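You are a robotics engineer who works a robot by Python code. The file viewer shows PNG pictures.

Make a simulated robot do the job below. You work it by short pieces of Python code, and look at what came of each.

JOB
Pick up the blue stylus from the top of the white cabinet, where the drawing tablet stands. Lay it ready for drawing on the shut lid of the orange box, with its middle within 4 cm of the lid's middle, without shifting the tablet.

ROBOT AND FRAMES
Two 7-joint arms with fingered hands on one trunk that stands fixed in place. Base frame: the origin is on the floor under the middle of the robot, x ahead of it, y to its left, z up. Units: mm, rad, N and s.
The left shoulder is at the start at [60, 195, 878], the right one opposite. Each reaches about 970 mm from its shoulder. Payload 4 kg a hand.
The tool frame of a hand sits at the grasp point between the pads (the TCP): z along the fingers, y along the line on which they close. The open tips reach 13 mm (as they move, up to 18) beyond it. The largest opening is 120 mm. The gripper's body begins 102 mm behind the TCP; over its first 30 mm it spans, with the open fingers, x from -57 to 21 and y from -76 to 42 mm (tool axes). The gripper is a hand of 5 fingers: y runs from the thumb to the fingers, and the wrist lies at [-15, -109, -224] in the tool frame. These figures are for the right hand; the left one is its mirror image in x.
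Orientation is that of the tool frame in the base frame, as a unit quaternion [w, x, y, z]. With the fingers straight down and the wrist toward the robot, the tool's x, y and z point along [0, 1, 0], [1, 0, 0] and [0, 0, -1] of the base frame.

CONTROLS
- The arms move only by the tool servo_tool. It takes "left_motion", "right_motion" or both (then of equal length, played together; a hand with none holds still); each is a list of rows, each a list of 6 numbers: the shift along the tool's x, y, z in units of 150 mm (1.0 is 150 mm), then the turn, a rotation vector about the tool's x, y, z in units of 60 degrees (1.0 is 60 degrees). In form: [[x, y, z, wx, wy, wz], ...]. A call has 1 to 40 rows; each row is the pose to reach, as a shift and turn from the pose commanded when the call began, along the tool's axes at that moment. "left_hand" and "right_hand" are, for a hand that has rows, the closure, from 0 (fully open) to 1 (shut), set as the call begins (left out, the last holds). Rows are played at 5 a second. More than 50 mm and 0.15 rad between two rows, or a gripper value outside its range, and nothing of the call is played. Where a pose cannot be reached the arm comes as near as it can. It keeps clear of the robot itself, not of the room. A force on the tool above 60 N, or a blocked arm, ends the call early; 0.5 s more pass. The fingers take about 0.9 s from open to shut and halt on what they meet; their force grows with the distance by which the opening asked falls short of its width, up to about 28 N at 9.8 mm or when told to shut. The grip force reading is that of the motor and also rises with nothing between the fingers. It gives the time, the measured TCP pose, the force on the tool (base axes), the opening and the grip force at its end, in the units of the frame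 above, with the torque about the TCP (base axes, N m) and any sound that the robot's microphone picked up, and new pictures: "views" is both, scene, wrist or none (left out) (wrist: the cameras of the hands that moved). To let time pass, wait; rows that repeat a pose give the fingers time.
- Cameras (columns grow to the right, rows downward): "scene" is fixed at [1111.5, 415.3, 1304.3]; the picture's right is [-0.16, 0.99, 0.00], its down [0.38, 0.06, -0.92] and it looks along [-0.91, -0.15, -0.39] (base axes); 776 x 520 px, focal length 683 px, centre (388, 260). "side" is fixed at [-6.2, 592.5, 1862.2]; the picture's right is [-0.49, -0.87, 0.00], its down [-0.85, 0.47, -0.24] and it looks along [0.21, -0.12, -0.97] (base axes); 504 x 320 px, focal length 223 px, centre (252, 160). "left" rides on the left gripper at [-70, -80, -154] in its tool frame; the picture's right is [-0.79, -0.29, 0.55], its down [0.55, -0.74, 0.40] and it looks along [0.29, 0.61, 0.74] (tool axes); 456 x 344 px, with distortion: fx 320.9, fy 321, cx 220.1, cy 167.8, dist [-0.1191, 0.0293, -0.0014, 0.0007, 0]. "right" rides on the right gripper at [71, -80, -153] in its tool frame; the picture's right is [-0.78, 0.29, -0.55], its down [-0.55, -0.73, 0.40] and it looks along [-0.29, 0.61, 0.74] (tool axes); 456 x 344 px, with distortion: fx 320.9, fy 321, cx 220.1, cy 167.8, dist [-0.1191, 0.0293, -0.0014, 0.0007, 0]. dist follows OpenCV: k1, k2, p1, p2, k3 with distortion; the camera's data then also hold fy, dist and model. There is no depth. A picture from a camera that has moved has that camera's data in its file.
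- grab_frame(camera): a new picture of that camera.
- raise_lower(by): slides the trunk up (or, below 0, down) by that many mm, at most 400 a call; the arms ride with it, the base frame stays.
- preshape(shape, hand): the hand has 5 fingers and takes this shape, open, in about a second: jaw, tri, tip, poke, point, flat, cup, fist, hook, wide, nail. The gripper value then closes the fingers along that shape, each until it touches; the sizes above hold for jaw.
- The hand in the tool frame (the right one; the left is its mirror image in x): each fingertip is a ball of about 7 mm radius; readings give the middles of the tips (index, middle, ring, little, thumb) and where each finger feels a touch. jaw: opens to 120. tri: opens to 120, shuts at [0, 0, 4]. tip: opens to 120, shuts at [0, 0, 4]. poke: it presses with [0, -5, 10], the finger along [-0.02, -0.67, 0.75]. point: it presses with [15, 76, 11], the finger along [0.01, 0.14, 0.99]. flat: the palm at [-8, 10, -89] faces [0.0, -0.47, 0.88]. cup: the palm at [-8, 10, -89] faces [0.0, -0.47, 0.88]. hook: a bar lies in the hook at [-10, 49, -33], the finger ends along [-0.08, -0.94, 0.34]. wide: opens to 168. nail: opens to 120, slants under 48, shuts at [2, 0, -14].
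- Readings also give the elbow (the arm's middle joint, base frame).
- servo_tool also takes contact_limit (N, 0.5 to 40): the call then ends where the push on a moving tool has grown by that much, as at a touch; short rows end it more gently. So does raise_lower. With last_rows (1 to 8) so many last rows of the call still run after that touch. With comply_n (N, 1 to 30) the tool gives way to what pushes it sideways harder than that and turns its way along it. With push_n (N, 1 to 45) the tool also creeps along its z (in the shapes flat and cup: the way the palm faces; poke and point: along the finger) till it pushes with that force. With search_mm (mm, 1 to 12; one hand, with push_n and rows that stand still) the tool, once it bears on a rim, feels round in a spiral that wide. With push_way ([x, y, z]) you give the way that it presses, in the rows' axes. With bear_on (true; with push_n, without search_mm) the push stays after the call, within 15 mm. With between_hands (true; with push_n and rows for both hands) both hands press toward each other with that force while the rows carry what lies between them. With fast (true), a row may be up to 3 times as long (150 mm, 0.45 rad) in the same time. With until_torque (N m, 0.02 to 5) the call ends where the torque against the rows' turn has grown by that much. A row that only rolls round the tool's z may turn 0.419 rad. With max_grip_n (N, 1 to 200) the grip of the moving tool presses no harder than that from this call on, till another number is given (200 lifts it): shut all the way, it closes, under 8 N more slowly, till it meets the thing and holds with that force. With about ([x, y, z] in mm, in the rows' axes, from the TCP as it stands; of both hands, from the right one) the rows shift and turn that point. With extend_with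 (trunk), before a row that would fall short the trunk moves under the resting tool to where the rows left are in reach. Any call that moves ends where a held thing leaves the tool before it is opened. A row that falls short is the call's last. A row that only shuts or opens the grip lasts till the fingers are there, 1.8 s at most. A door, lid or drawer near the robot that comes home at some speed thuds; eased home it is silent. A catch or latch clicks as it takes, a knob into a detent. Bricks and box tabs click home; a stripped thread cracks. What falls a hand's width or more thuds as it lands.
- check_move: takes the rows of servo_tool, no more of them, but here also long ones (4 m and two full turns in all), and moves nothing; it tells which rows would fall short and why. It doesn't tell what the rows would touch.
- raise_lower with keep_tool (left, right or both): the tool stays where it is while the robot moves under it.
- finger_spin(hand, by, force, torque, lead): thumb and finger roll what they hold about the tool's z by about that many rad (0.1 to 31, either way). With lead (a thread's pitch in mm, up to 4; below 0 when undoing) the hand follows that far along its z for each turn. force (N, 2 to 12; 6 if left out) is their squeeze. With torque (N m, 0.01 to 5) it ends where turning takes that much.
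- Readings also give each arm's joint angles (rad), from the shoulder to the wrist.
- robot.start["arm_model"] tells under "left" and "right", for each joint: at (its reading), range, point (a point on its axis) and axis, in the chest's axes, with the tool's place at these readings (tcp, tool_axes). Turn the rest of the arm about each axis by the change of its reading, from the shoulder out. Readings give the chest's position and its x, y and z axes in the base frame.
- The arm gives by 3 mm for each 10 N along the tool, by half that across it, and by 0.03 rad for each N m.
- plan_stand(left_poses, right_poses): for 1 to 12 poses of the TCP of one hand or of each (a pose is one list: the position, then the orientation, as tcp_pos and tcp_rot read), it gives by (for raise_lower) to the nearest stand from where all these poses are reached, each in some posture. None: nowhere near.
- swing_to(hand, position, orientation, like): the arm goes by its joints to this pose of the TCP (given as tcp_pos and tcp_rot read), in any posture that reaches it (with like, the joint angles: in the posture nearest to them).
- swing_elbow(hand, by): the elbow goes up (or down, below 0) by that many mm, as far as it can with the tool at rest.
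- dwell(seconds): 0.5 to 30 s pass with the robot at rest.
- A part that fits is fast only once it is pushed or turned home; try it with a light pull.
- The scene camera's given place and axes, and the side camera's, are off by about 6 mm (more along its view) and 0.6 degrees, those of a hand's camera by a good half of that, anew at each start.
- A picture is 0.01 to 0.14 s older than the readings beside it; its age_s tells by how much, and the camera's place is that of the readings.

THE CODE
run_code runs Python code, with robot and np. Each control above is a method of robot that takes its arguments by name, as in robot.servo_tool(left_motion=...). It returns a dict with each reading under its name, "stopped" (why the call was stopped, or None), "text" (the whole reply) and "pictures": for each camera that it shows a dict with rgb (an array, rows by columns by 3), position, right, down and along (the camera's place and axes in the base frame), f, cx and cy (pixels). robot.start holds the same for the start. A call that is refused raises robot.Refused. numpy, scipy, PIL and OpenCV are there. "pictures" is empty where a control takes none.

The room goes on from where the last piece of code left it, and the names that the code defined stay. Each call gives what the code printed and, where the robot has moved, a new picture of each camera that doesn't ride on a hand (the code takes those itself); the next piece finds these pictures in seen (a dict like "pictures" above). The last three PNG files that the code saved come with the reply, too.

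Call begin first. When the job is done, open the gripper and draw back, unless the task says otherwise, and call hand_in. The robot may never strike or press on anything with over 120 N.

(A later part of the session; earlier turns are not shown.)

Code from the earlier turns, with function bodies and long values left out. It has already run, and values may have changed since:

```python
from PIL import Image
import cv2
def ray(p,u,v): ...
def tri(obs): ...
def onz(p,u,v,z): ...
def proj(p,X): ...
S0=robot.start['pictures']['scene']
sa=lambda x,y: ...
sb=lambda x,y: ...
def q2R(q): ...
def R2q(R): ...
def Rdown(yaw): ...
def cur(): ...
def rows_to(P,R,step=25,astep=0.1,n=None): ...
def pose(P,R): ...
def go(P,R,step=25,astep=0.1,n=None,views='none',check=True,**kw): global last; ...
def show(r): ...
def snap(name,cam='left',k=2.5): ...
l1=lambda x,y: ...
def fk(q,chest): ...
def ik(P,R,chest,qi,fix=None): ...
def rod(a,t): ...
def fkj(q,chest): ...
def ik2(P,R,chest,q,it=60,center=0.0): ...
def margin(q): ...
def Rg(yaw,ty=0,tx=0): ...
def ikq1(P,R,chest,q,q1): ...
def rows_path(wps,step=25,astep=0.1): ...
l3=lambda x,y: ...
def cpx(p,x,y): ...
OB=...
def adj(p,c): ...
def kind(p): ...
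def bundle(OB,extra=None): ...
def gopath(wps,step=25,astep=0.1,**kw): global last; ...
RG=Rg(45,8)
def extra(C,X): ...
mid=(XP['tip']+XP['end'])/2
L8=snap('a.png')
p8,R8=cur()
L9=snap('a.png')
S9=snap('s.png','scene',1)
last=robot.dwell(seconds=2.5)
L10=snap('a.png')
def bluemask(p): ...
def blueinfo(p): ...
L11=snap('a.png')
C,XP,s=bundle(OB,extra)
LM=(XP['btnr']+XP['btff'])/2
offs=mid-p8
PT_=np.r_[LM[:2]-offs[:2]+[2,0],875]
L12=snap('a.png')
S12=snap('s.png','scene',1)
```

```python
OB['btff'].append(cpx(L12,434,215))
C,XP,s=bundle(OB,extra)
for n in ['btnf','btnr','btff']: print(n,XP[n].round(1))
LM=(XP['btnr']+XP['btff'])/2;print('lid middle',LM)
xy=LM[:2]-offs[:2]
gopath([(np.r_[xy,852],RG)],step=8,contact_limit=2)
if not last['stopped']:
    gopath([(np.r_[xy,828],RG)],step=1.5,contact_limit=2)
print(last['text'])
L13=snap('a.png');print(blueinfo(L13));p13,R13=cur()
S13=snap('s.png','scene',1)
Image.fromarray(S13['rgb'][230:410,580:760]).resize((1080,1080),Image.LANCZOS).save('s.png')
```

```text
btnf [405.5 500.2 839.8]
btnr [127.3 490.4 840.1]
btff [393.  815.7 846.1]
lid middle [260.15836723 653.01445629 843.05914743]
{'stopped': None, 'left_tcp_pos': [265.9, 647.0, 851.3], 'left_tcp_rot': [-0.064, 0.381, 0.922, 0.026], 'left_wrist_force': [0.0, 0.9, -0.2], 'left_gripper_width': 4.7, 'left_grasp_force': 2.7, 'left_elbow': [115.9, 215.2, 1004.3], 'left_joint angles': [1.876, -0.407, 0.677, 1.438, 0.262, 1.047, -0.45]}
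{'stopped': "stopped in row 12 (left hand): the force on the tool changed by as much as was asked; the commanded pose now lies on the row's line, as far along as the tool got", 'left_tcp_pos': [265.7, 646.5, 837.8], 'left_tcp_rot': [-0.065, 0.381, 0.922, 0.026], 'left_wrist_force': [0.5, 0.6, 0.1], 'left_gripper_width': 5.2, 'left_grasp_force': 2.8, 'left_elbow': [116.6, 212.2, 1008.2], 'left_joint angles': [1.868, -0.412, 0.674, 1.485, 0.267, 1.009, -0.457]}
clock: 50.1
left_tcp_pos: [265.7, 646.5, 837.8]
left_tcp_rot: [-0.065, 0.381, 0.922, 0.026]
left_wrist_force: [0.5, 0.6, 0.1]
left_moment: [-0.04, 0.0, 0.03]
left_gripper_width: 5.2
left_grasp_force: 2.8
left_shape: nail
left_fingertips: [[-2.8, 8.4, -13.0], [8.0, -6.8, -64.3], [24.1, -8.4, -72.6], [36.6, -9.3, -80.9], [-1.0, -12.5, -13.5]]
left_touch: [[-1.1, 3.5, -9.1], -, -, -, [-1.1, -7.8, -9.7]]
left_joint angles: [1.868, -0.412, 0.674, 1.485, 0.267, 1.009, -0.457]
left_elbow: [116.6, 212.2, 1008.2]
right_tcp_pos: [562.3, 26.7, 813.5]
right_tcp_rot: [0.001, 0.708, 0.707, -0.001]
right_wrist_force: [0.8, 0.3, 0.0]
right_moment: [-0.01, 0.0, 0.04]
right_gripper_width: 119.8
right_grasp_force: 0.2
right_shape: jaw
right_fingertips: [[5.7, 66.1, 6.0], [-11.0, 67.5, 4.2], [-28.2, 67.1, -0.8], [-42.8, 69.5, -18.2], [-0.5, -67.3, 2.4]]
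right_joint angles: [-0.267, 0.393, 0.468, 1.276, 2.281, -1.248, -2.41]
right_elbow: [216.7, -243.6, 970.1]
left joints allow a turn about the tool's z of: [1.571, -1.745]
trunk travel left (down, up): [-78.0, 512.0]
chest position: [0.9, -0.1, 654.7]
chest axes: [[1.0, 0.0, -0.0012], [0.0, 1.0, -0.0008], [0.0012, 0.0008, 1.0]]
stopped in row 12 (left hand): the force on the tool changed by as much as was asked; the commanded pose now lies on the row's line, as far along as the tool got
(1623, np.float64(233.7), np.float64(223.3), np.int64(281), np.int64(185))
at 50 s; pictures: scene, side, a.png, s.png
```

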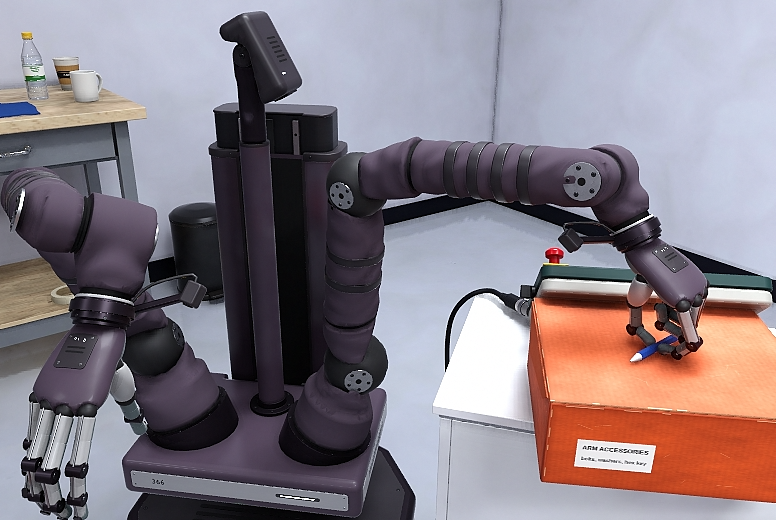

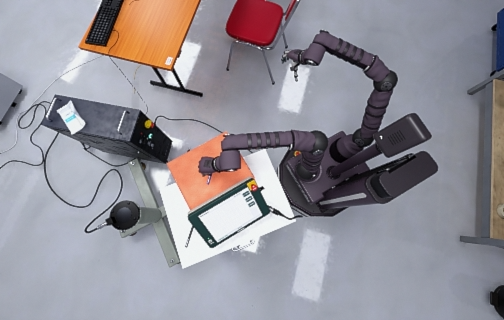

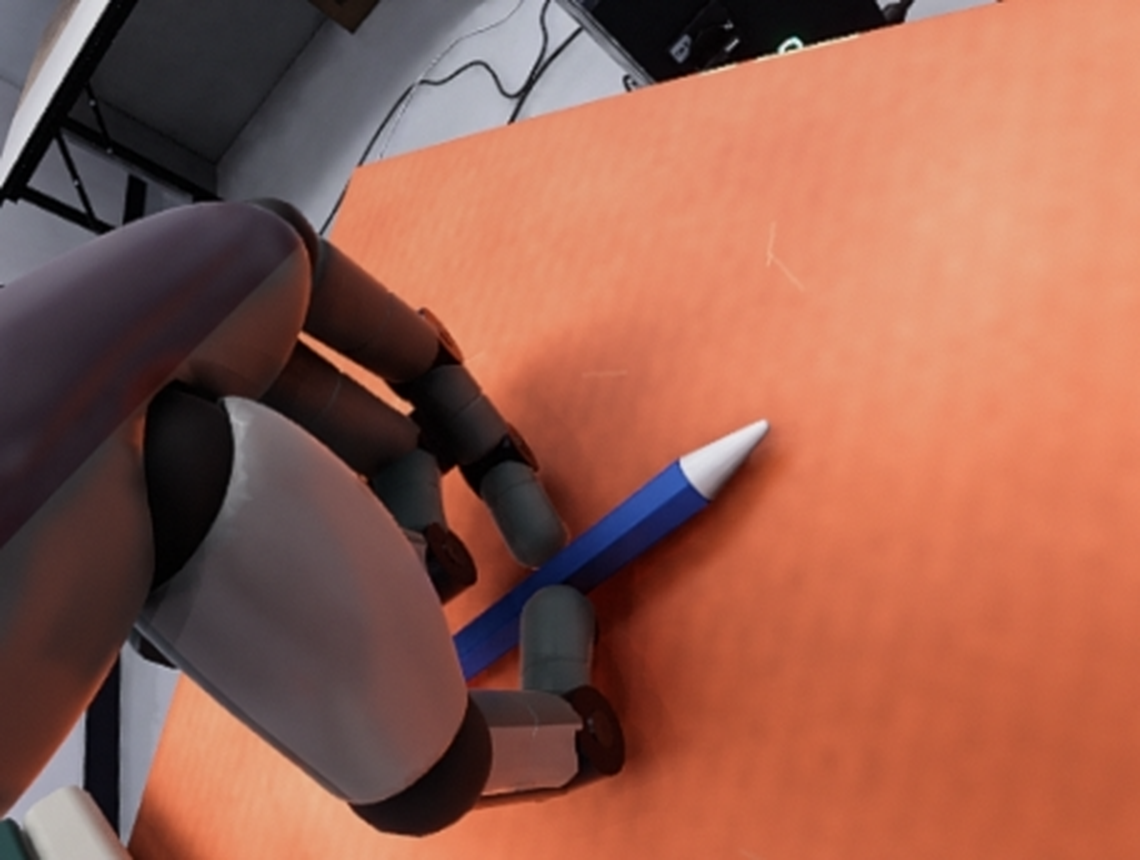

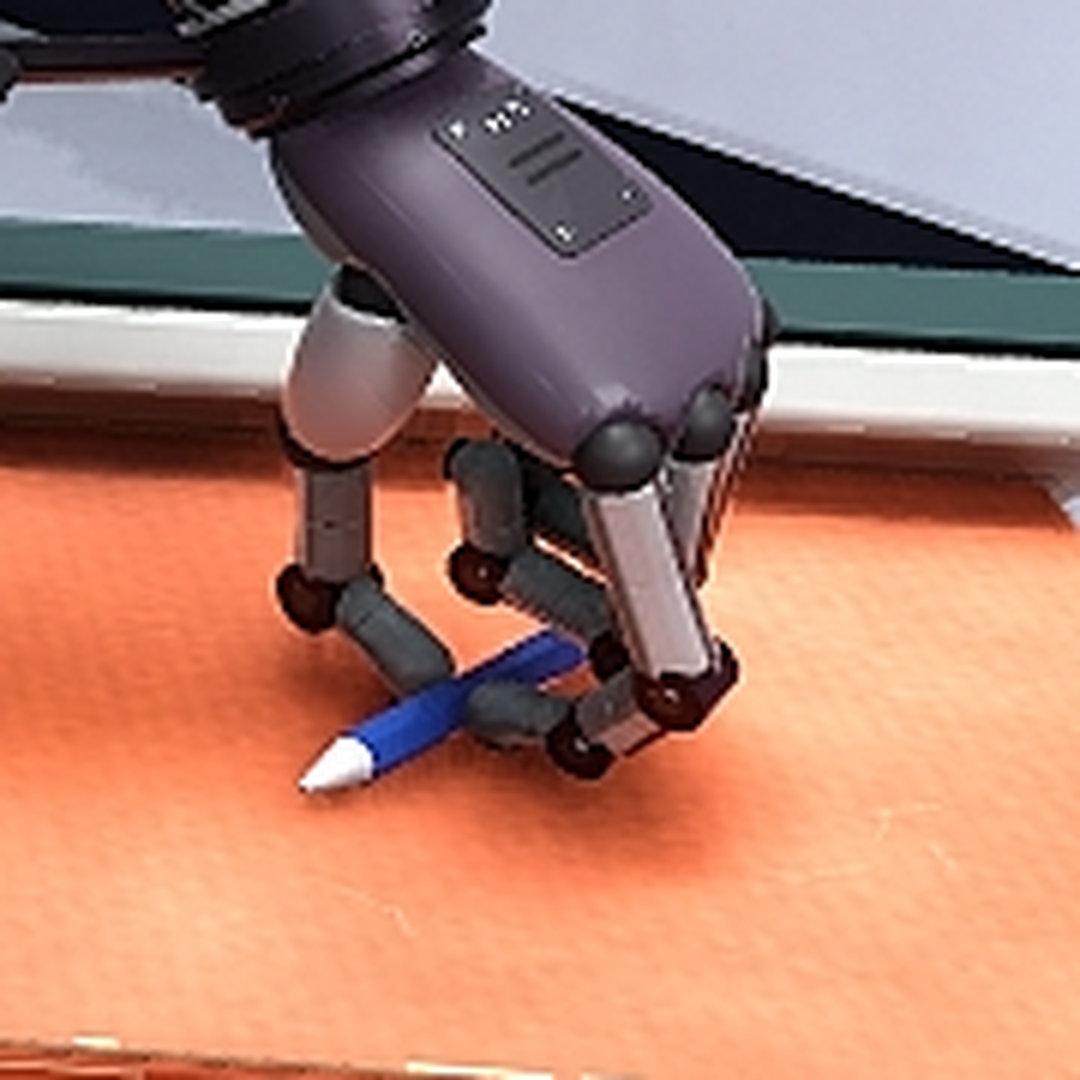

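```python
last=robot.servo_tool(left_motion=[[0]*6]*3,left_hand=0.89);show(last);print(last.get('left_touch'))
last=robot.servo_tool(left_motion=[[0]*6]*3,left_hand=0.76);show(last);print(last.get('left_touch'))
L14=snap('a.png')
S14=snap('s.png','scene',1)
Image.fromarray(S14['rgb'][230:410,580:760]).resize((1080,1080),Image.LANCZOS).save('s.png')
```

```text
{'stopped': None, 'left_tcp_pos': [265.7, 646.2, 837.7], 'left_tcp_rot': [-0.065, 0.381, 0.922, 0.026], 'left_wrist_force': [-0.8, -0.2, 0.3], 'left_gripper_width': 13.9, 'left_grasp_force': 0.1, 'left_elbow': [116.6, 212.2, 1008.2], 'left_joint angles': [1.868, -0.414, 0.672, 1.487, 0.267, 1.007, -0.459]}
None
{'stopped': None, 'left_tcp_pos': [265.7, 646.2, 837.7], 'left_tcp_rot': [-0.065, 0.381, 0.922, 0.026], 'left_wrist_force': [1.0, -0.5, -0.1], 'left_gripper_width': 27.7, 'left_grasp_force': 0.1, 'left_elbow': [116.6, 212.2, 1008.2], 'left_joint angles': [1.868, -0.414, 0.672, 1.487, 0.267, 1.007, -0.459]}
None
at 53 s; pictures: scene, side, a.png, s.png
```

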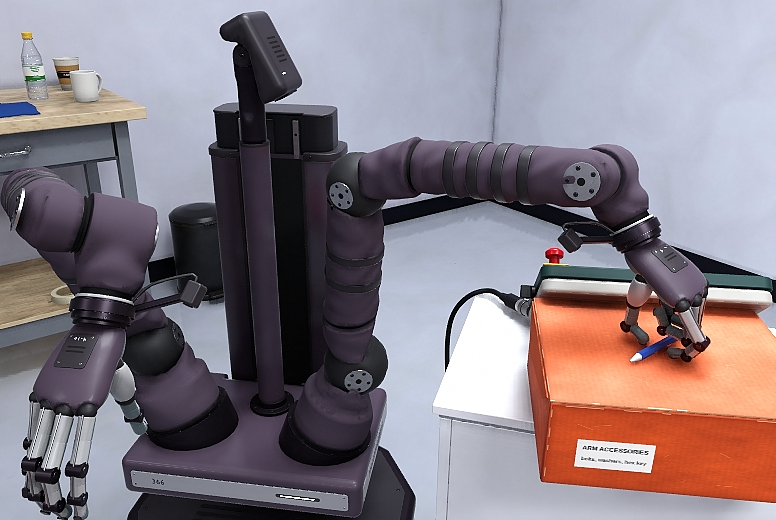

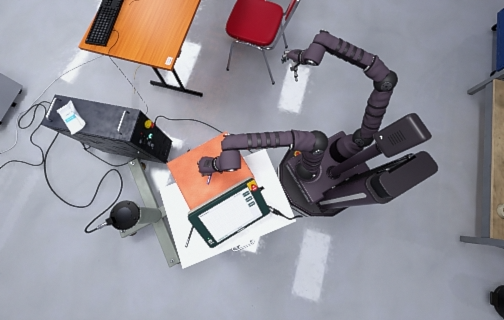

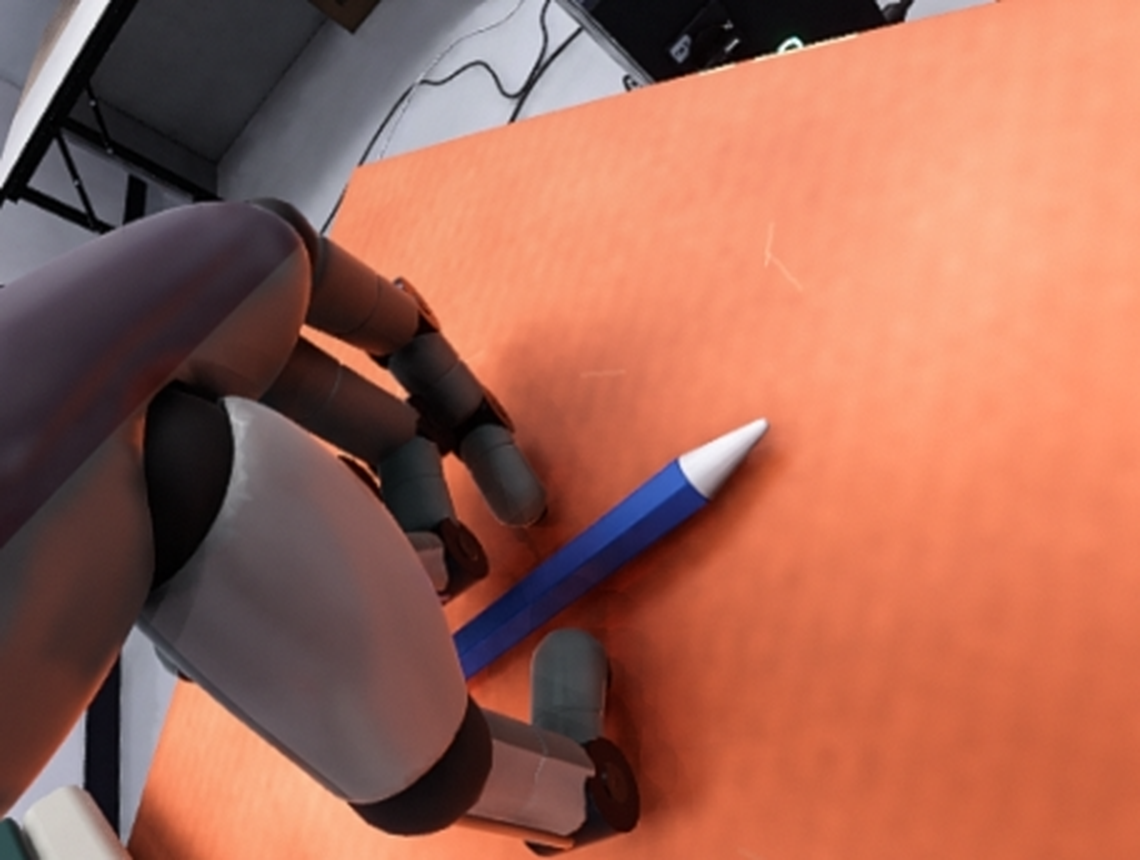

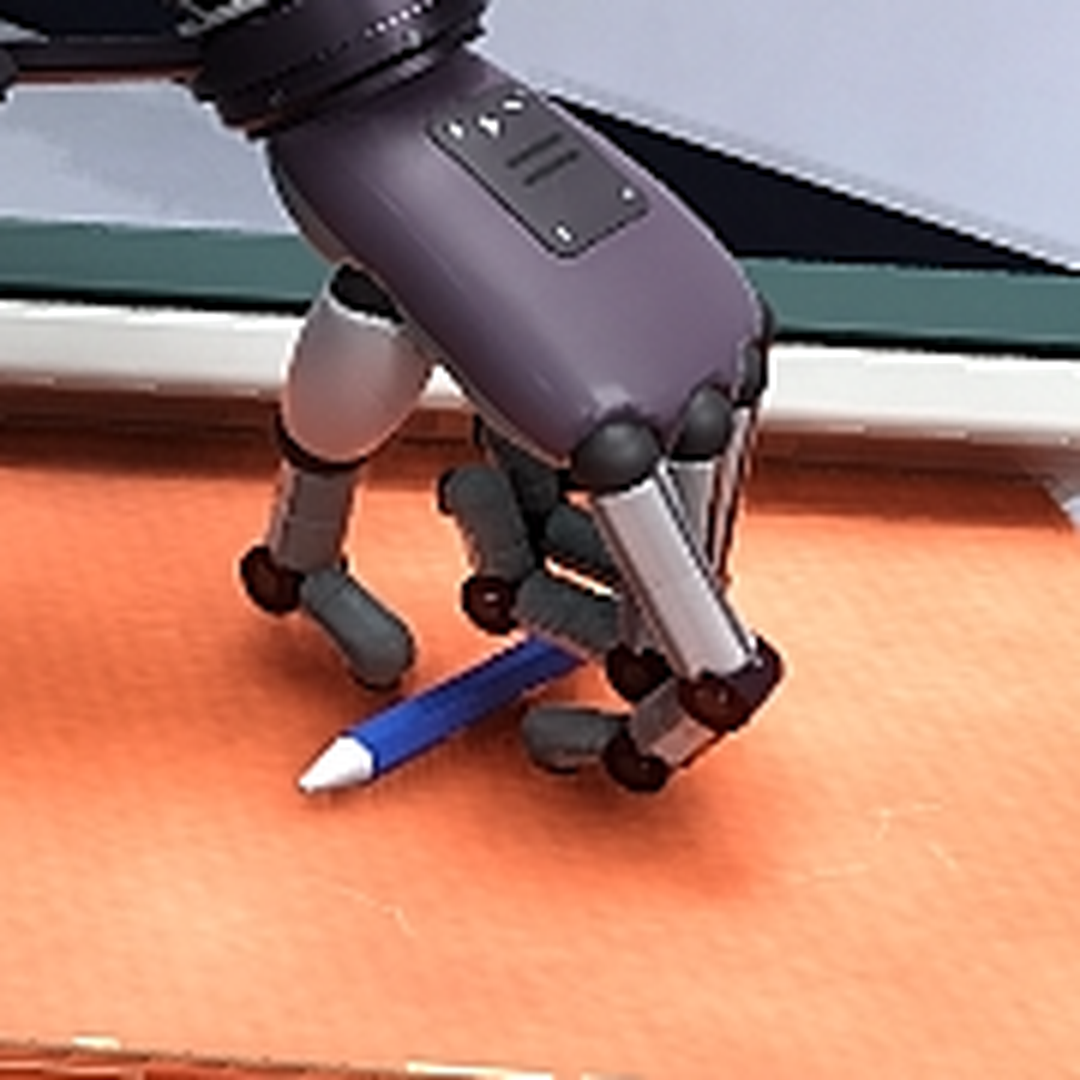

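```python
p,_=cur()
gopath([(p+[0,0,30],RG)],step=8)
gopath([(p+[0,0,130],RG),([330,400,1020],Rg(45))],step=25)
last=robot.servo_tool(left_motion=[[0]*6]*3,left_hand=0.0);show(last)
last=robot.dwell(seconds=2)
SF=robot.grab_frame(camera='scene')['pictures']['scene'];DF=robot.grab_frame(camera='side')['pictures']['side']
Image.fromarray(SF['rgb'][220:520,400:776]).resize((1504,1200),Image.LANCZOS).save('a.png')
Image.fromarray(DF['rgb'][110:290,140:330]).resize((1330,1260),Image.LANCZOS).save('b.png')
df=np.abs(SF['rgb'].astype(int)-S0['rgb'].astype(int)).max(2)
Image.fromarray(np.clip(df*3,0,255).astype(np.uint8)[220:520,400:776]).resize((1128,900)).save('c.png')
```

```text
{'stopped': None, 'left_tcp_pos': [265.9, 647.5, 868.8], 'left_tcp_rot': [-0.065, 0.385, 0.92, 0.025], 'left_wrist_force': [-0.1, 0.4, 0.3], 'left_gripper_width': 27.7, 'left_grasp_force': 0.1, 'left_elbow': [110.9, 217.8, 1004.9], 'left_joint angles': [1.852, -0.389, 0.67, 1.384, 0.234, 1.091, -0.433]}
{'stopped': None, 'left_tcp_pos': [331.5, 398.6, 1019.8], 'left_tcp_rot': [0.003, 0.381, 0.925, 0.0], 'left_wrist_force': [-0.6, -0.4, 0.5], 'left_gripper_width': 27.7, 'left_grasp_force': 0.0, 'left_elbow': [111.0, 108.1, 998.9], 'left_joint angles': [1.709, -0.696, 0.67, 1.115, 0.363, 1.599, -0.04]}
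{'stopped': None, 'left_tcp_pos': [331.6, 398.6, 1019.8], 'left_tcp_rot': [0.003, 0.381, 0.925, 0.0], 'left_wrist_force': [-0.2, 0.2, -0.6], 'left_gripper_width': 114.6, 'left_grasp_force': 0.1, 'left_elbow': [111.0, 108.1, 998.9], 'left_joint angles': [1.707, -0.698, 0.67, 1.117, 0.363, 1.599, -0.04]}
at 62 s; pictures: scene, side, a.png, b.png, c.png
```

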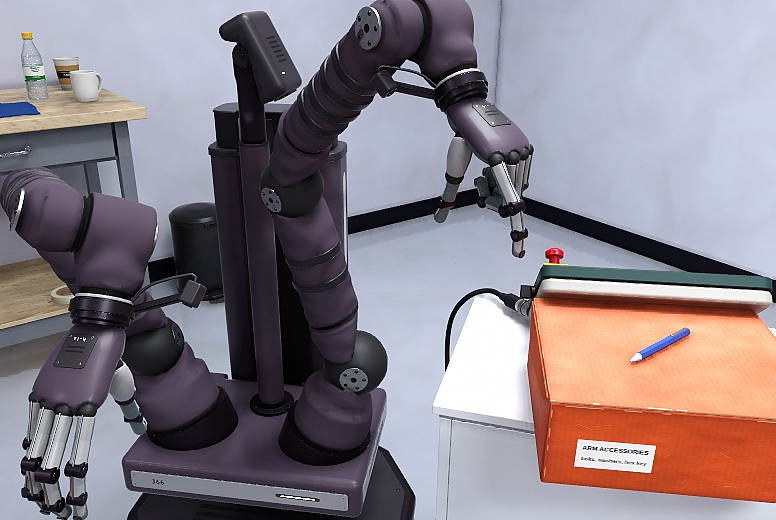

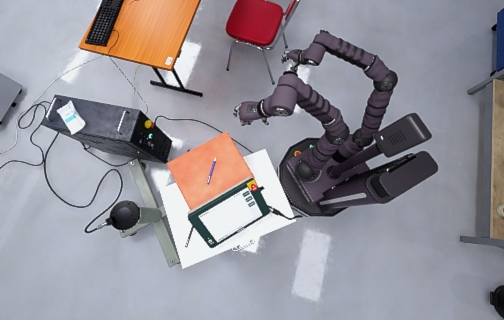

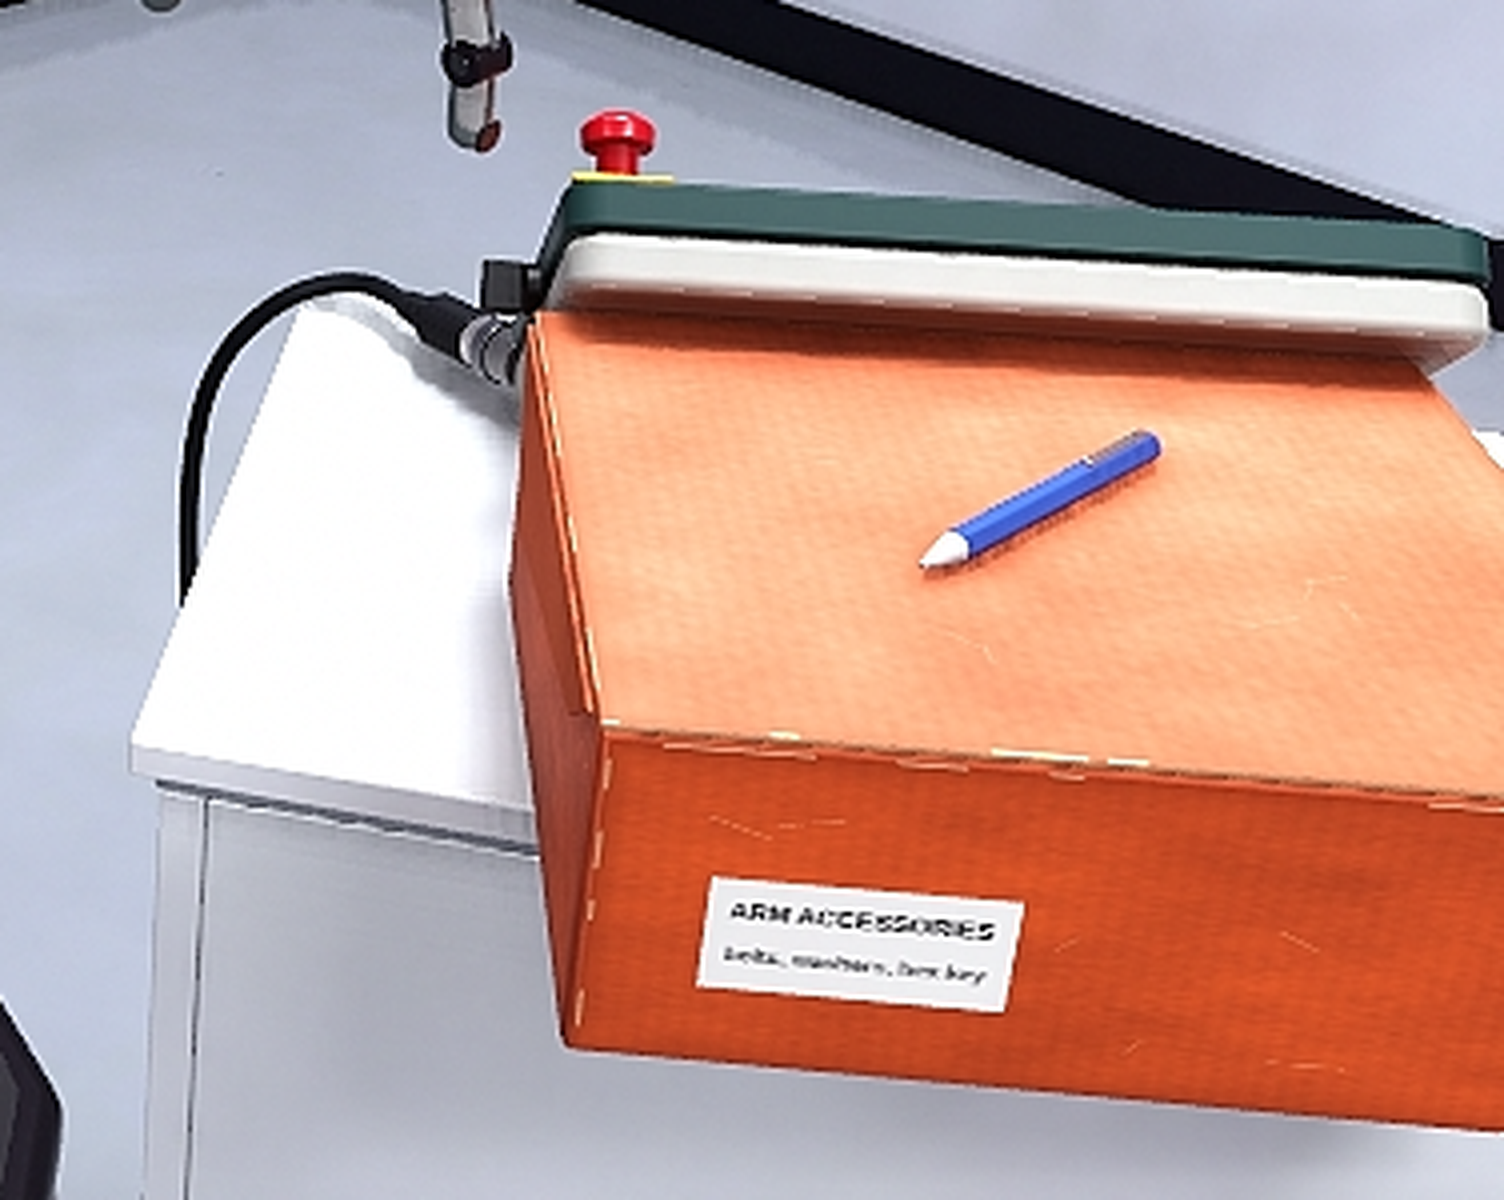

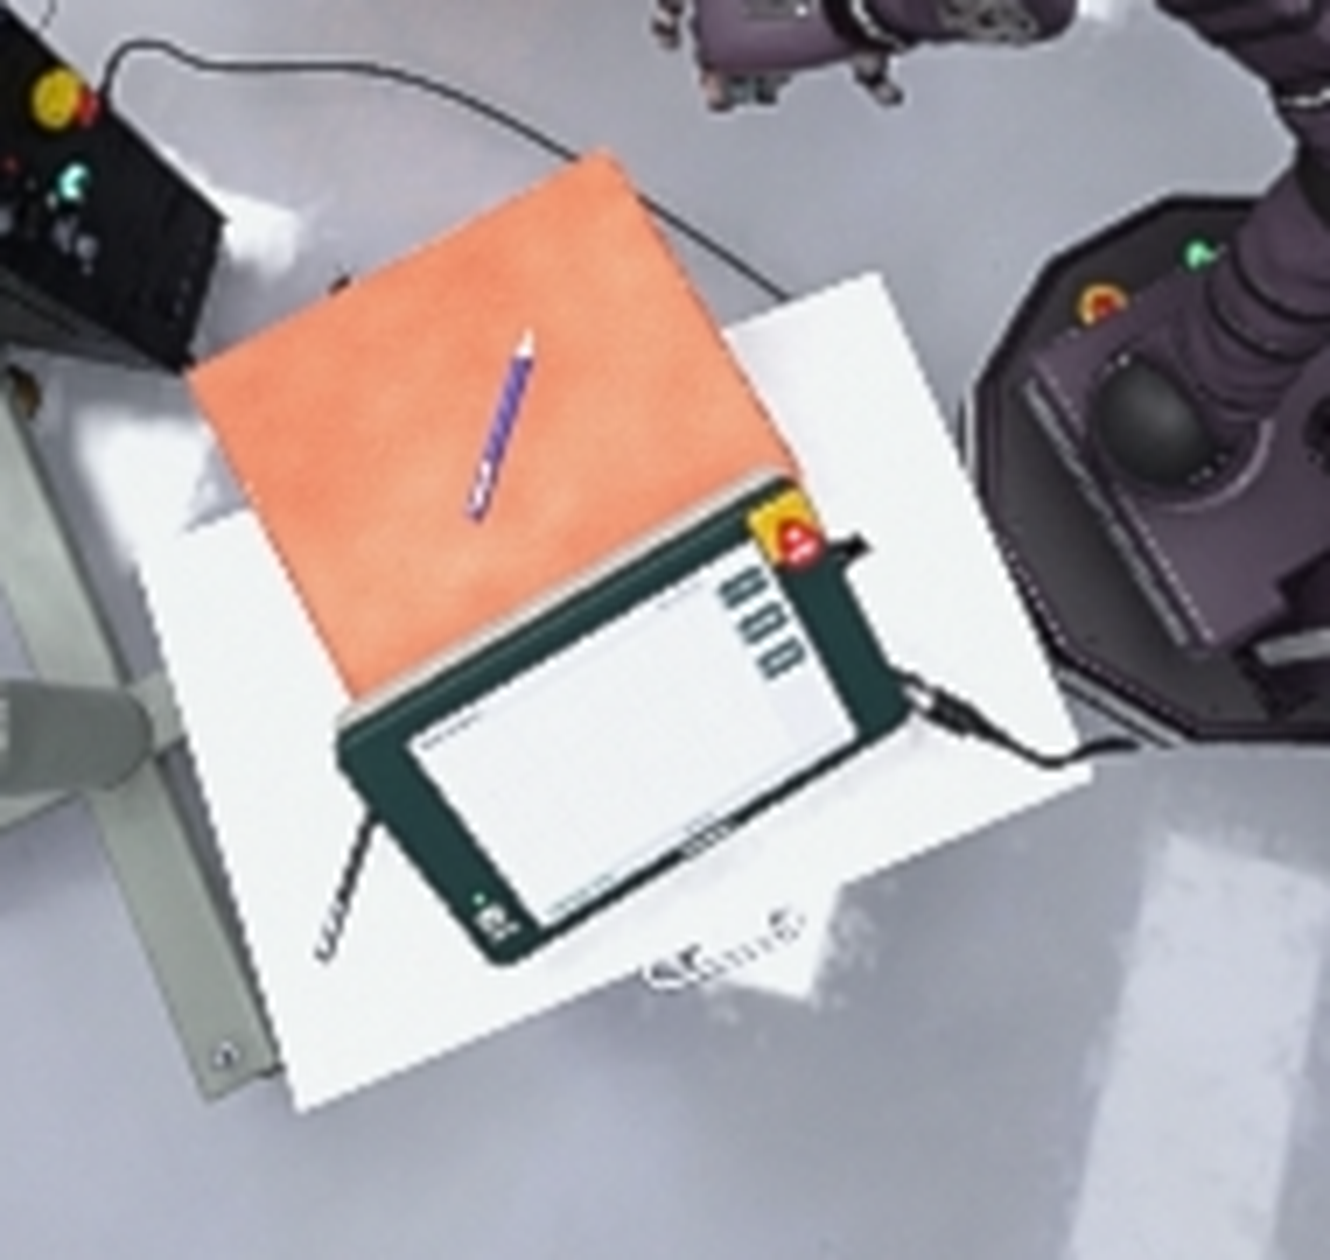

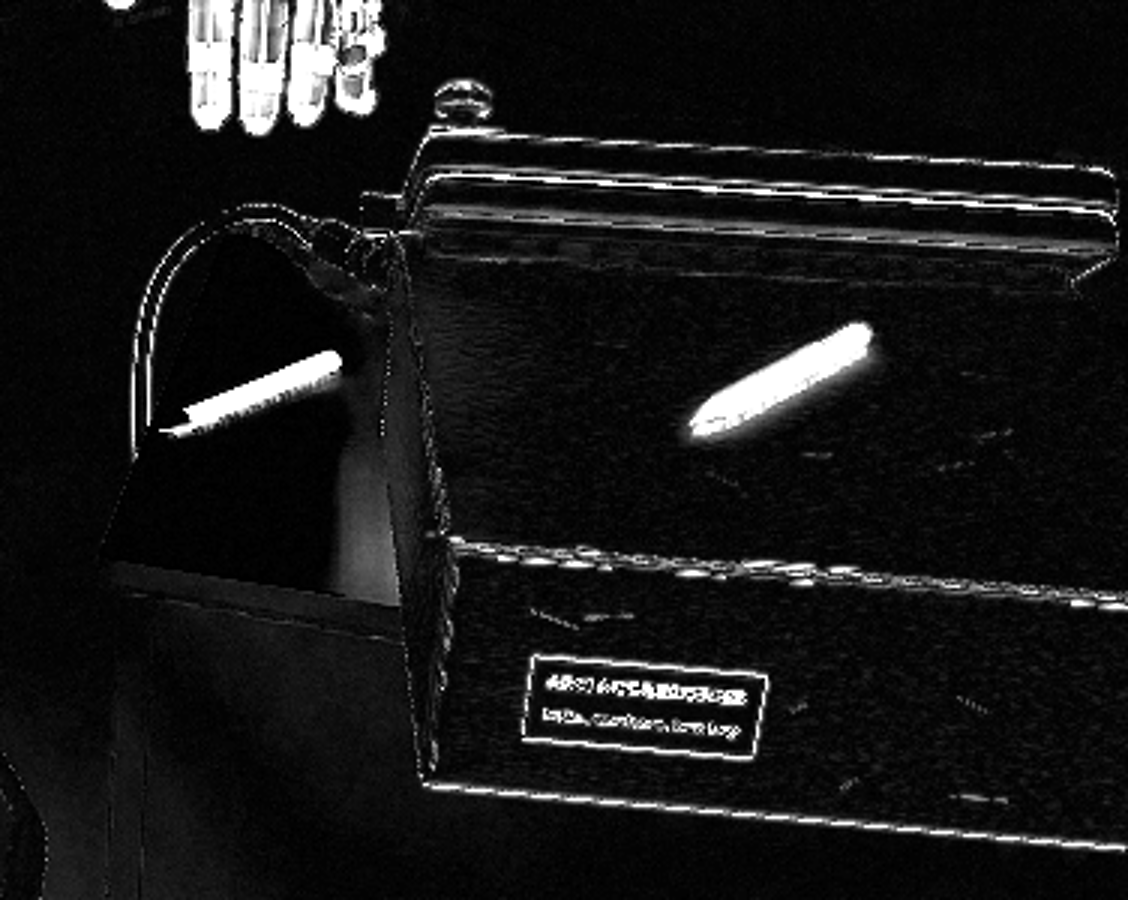

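```python
SA=adj(SF,C[1]);DA=adj(DF,C[2])
t=tri([(SA,400+920/4,220+567/4),(DA,140+529/7,110+330/7)]);e=tri([(SA,400+1157/4,220+440/4),(DA,140+473/7,110+518/7)])
m=(t[0]+e[0])/2;print(t,e,'middle',m,'lid middle',LM.round(1),'offset mm',np.linalg.norm((m-LM)[:2]).round(1))
def shift(A,B,box):
    x0,y0,x1,y1=box
    a=cv2.cvtColor(A['rgb'],cv2.COLOR_RGB2GRAY)[y0:y1,x0:x1].astype(np.float32);b=cv2.cvtColor(B['rgb'],cv2.COLOR_RGB2GRAY)[y0:y1,x0:x1].astype(np.float32)
    _,W=cv2.findTransformECC(a,b,np.eye(2,3,dtype=np.float32),cv2.MOTION_TRANSLATION,(3,100,1e-5),None,3);return W[:,2].round(2)
last=robot.dwell(seconds=5);SG=robot.grab_frame(camera='scene')['pictures']['scene']
for n,B in [('lifted 32s',S9),('over lid 46s',S12),('touch 50s',S13),('released 53s',S14),('62s',SF),('67s',SG)]:
    print(n,'label',shift(S0,B,(565,430,665,482)),'estop',shift(S0,B,(538,243,575,285)),'tablet far',shift(S0,B,(740,268,776,315)),'cabinet',shift(S0,B,(425,395,470,440)))
print('stylus',shift(SF,SG,(620,318,700,372)))
```

```text
(array([308.9, 604.4, 844.6]), [0.7, 0.7]) (array([213. , 696.3, 847.2]), [3.0, 3.0]) middle [260.95 650.35 845.9 ] lid middle [260.2 653.  843.1] offset mm 2.8
lifted 32s label [0.19 0.39] estop [0.08 0.4 ] tablet far [0.12 0.31] cabinet [-0.01  0.05]
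over lid 46s label [0.26 0.53] estop [0.1 0.5] tablet far [0.11 0.37] cabinet [-0.03  0.01]
touch 50s label [0.31 0.6 ] estop [-0.13  0.72] tablet far [0.12 0.44] cabinet [-0.01  0.03]
released 53s label [0.31 0.63] estop [-0.14  0.71] tablet far [0.1  0.47] cabinet [-0.01  0.05]
62s label [0.34 0.72] estop [0.08 0.64] tablet far [0.07 0.52] cabinet [-0.01  0.02]
67s label [0.39 0.78] estop [0.07 0.69] tablet far [0.12 0.57] cabinet [-0.02  0.02]
stylus [0.03 0.05]
at 67 s; pictures: scene, side
```

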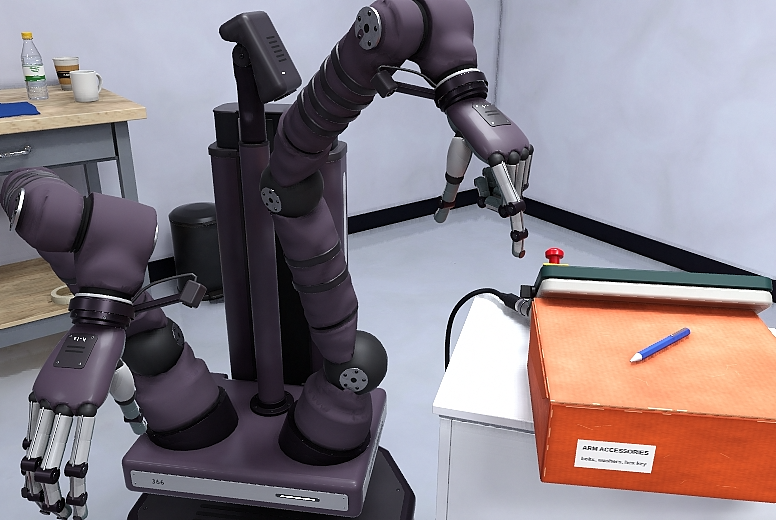

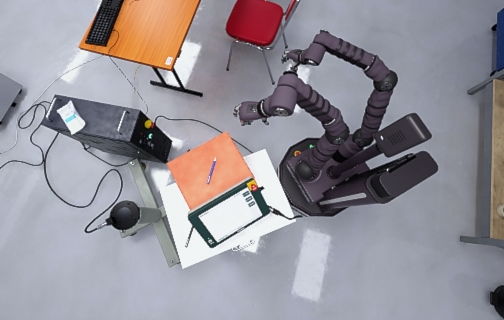

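Request:
hand_in()

```text
Handed in.
```

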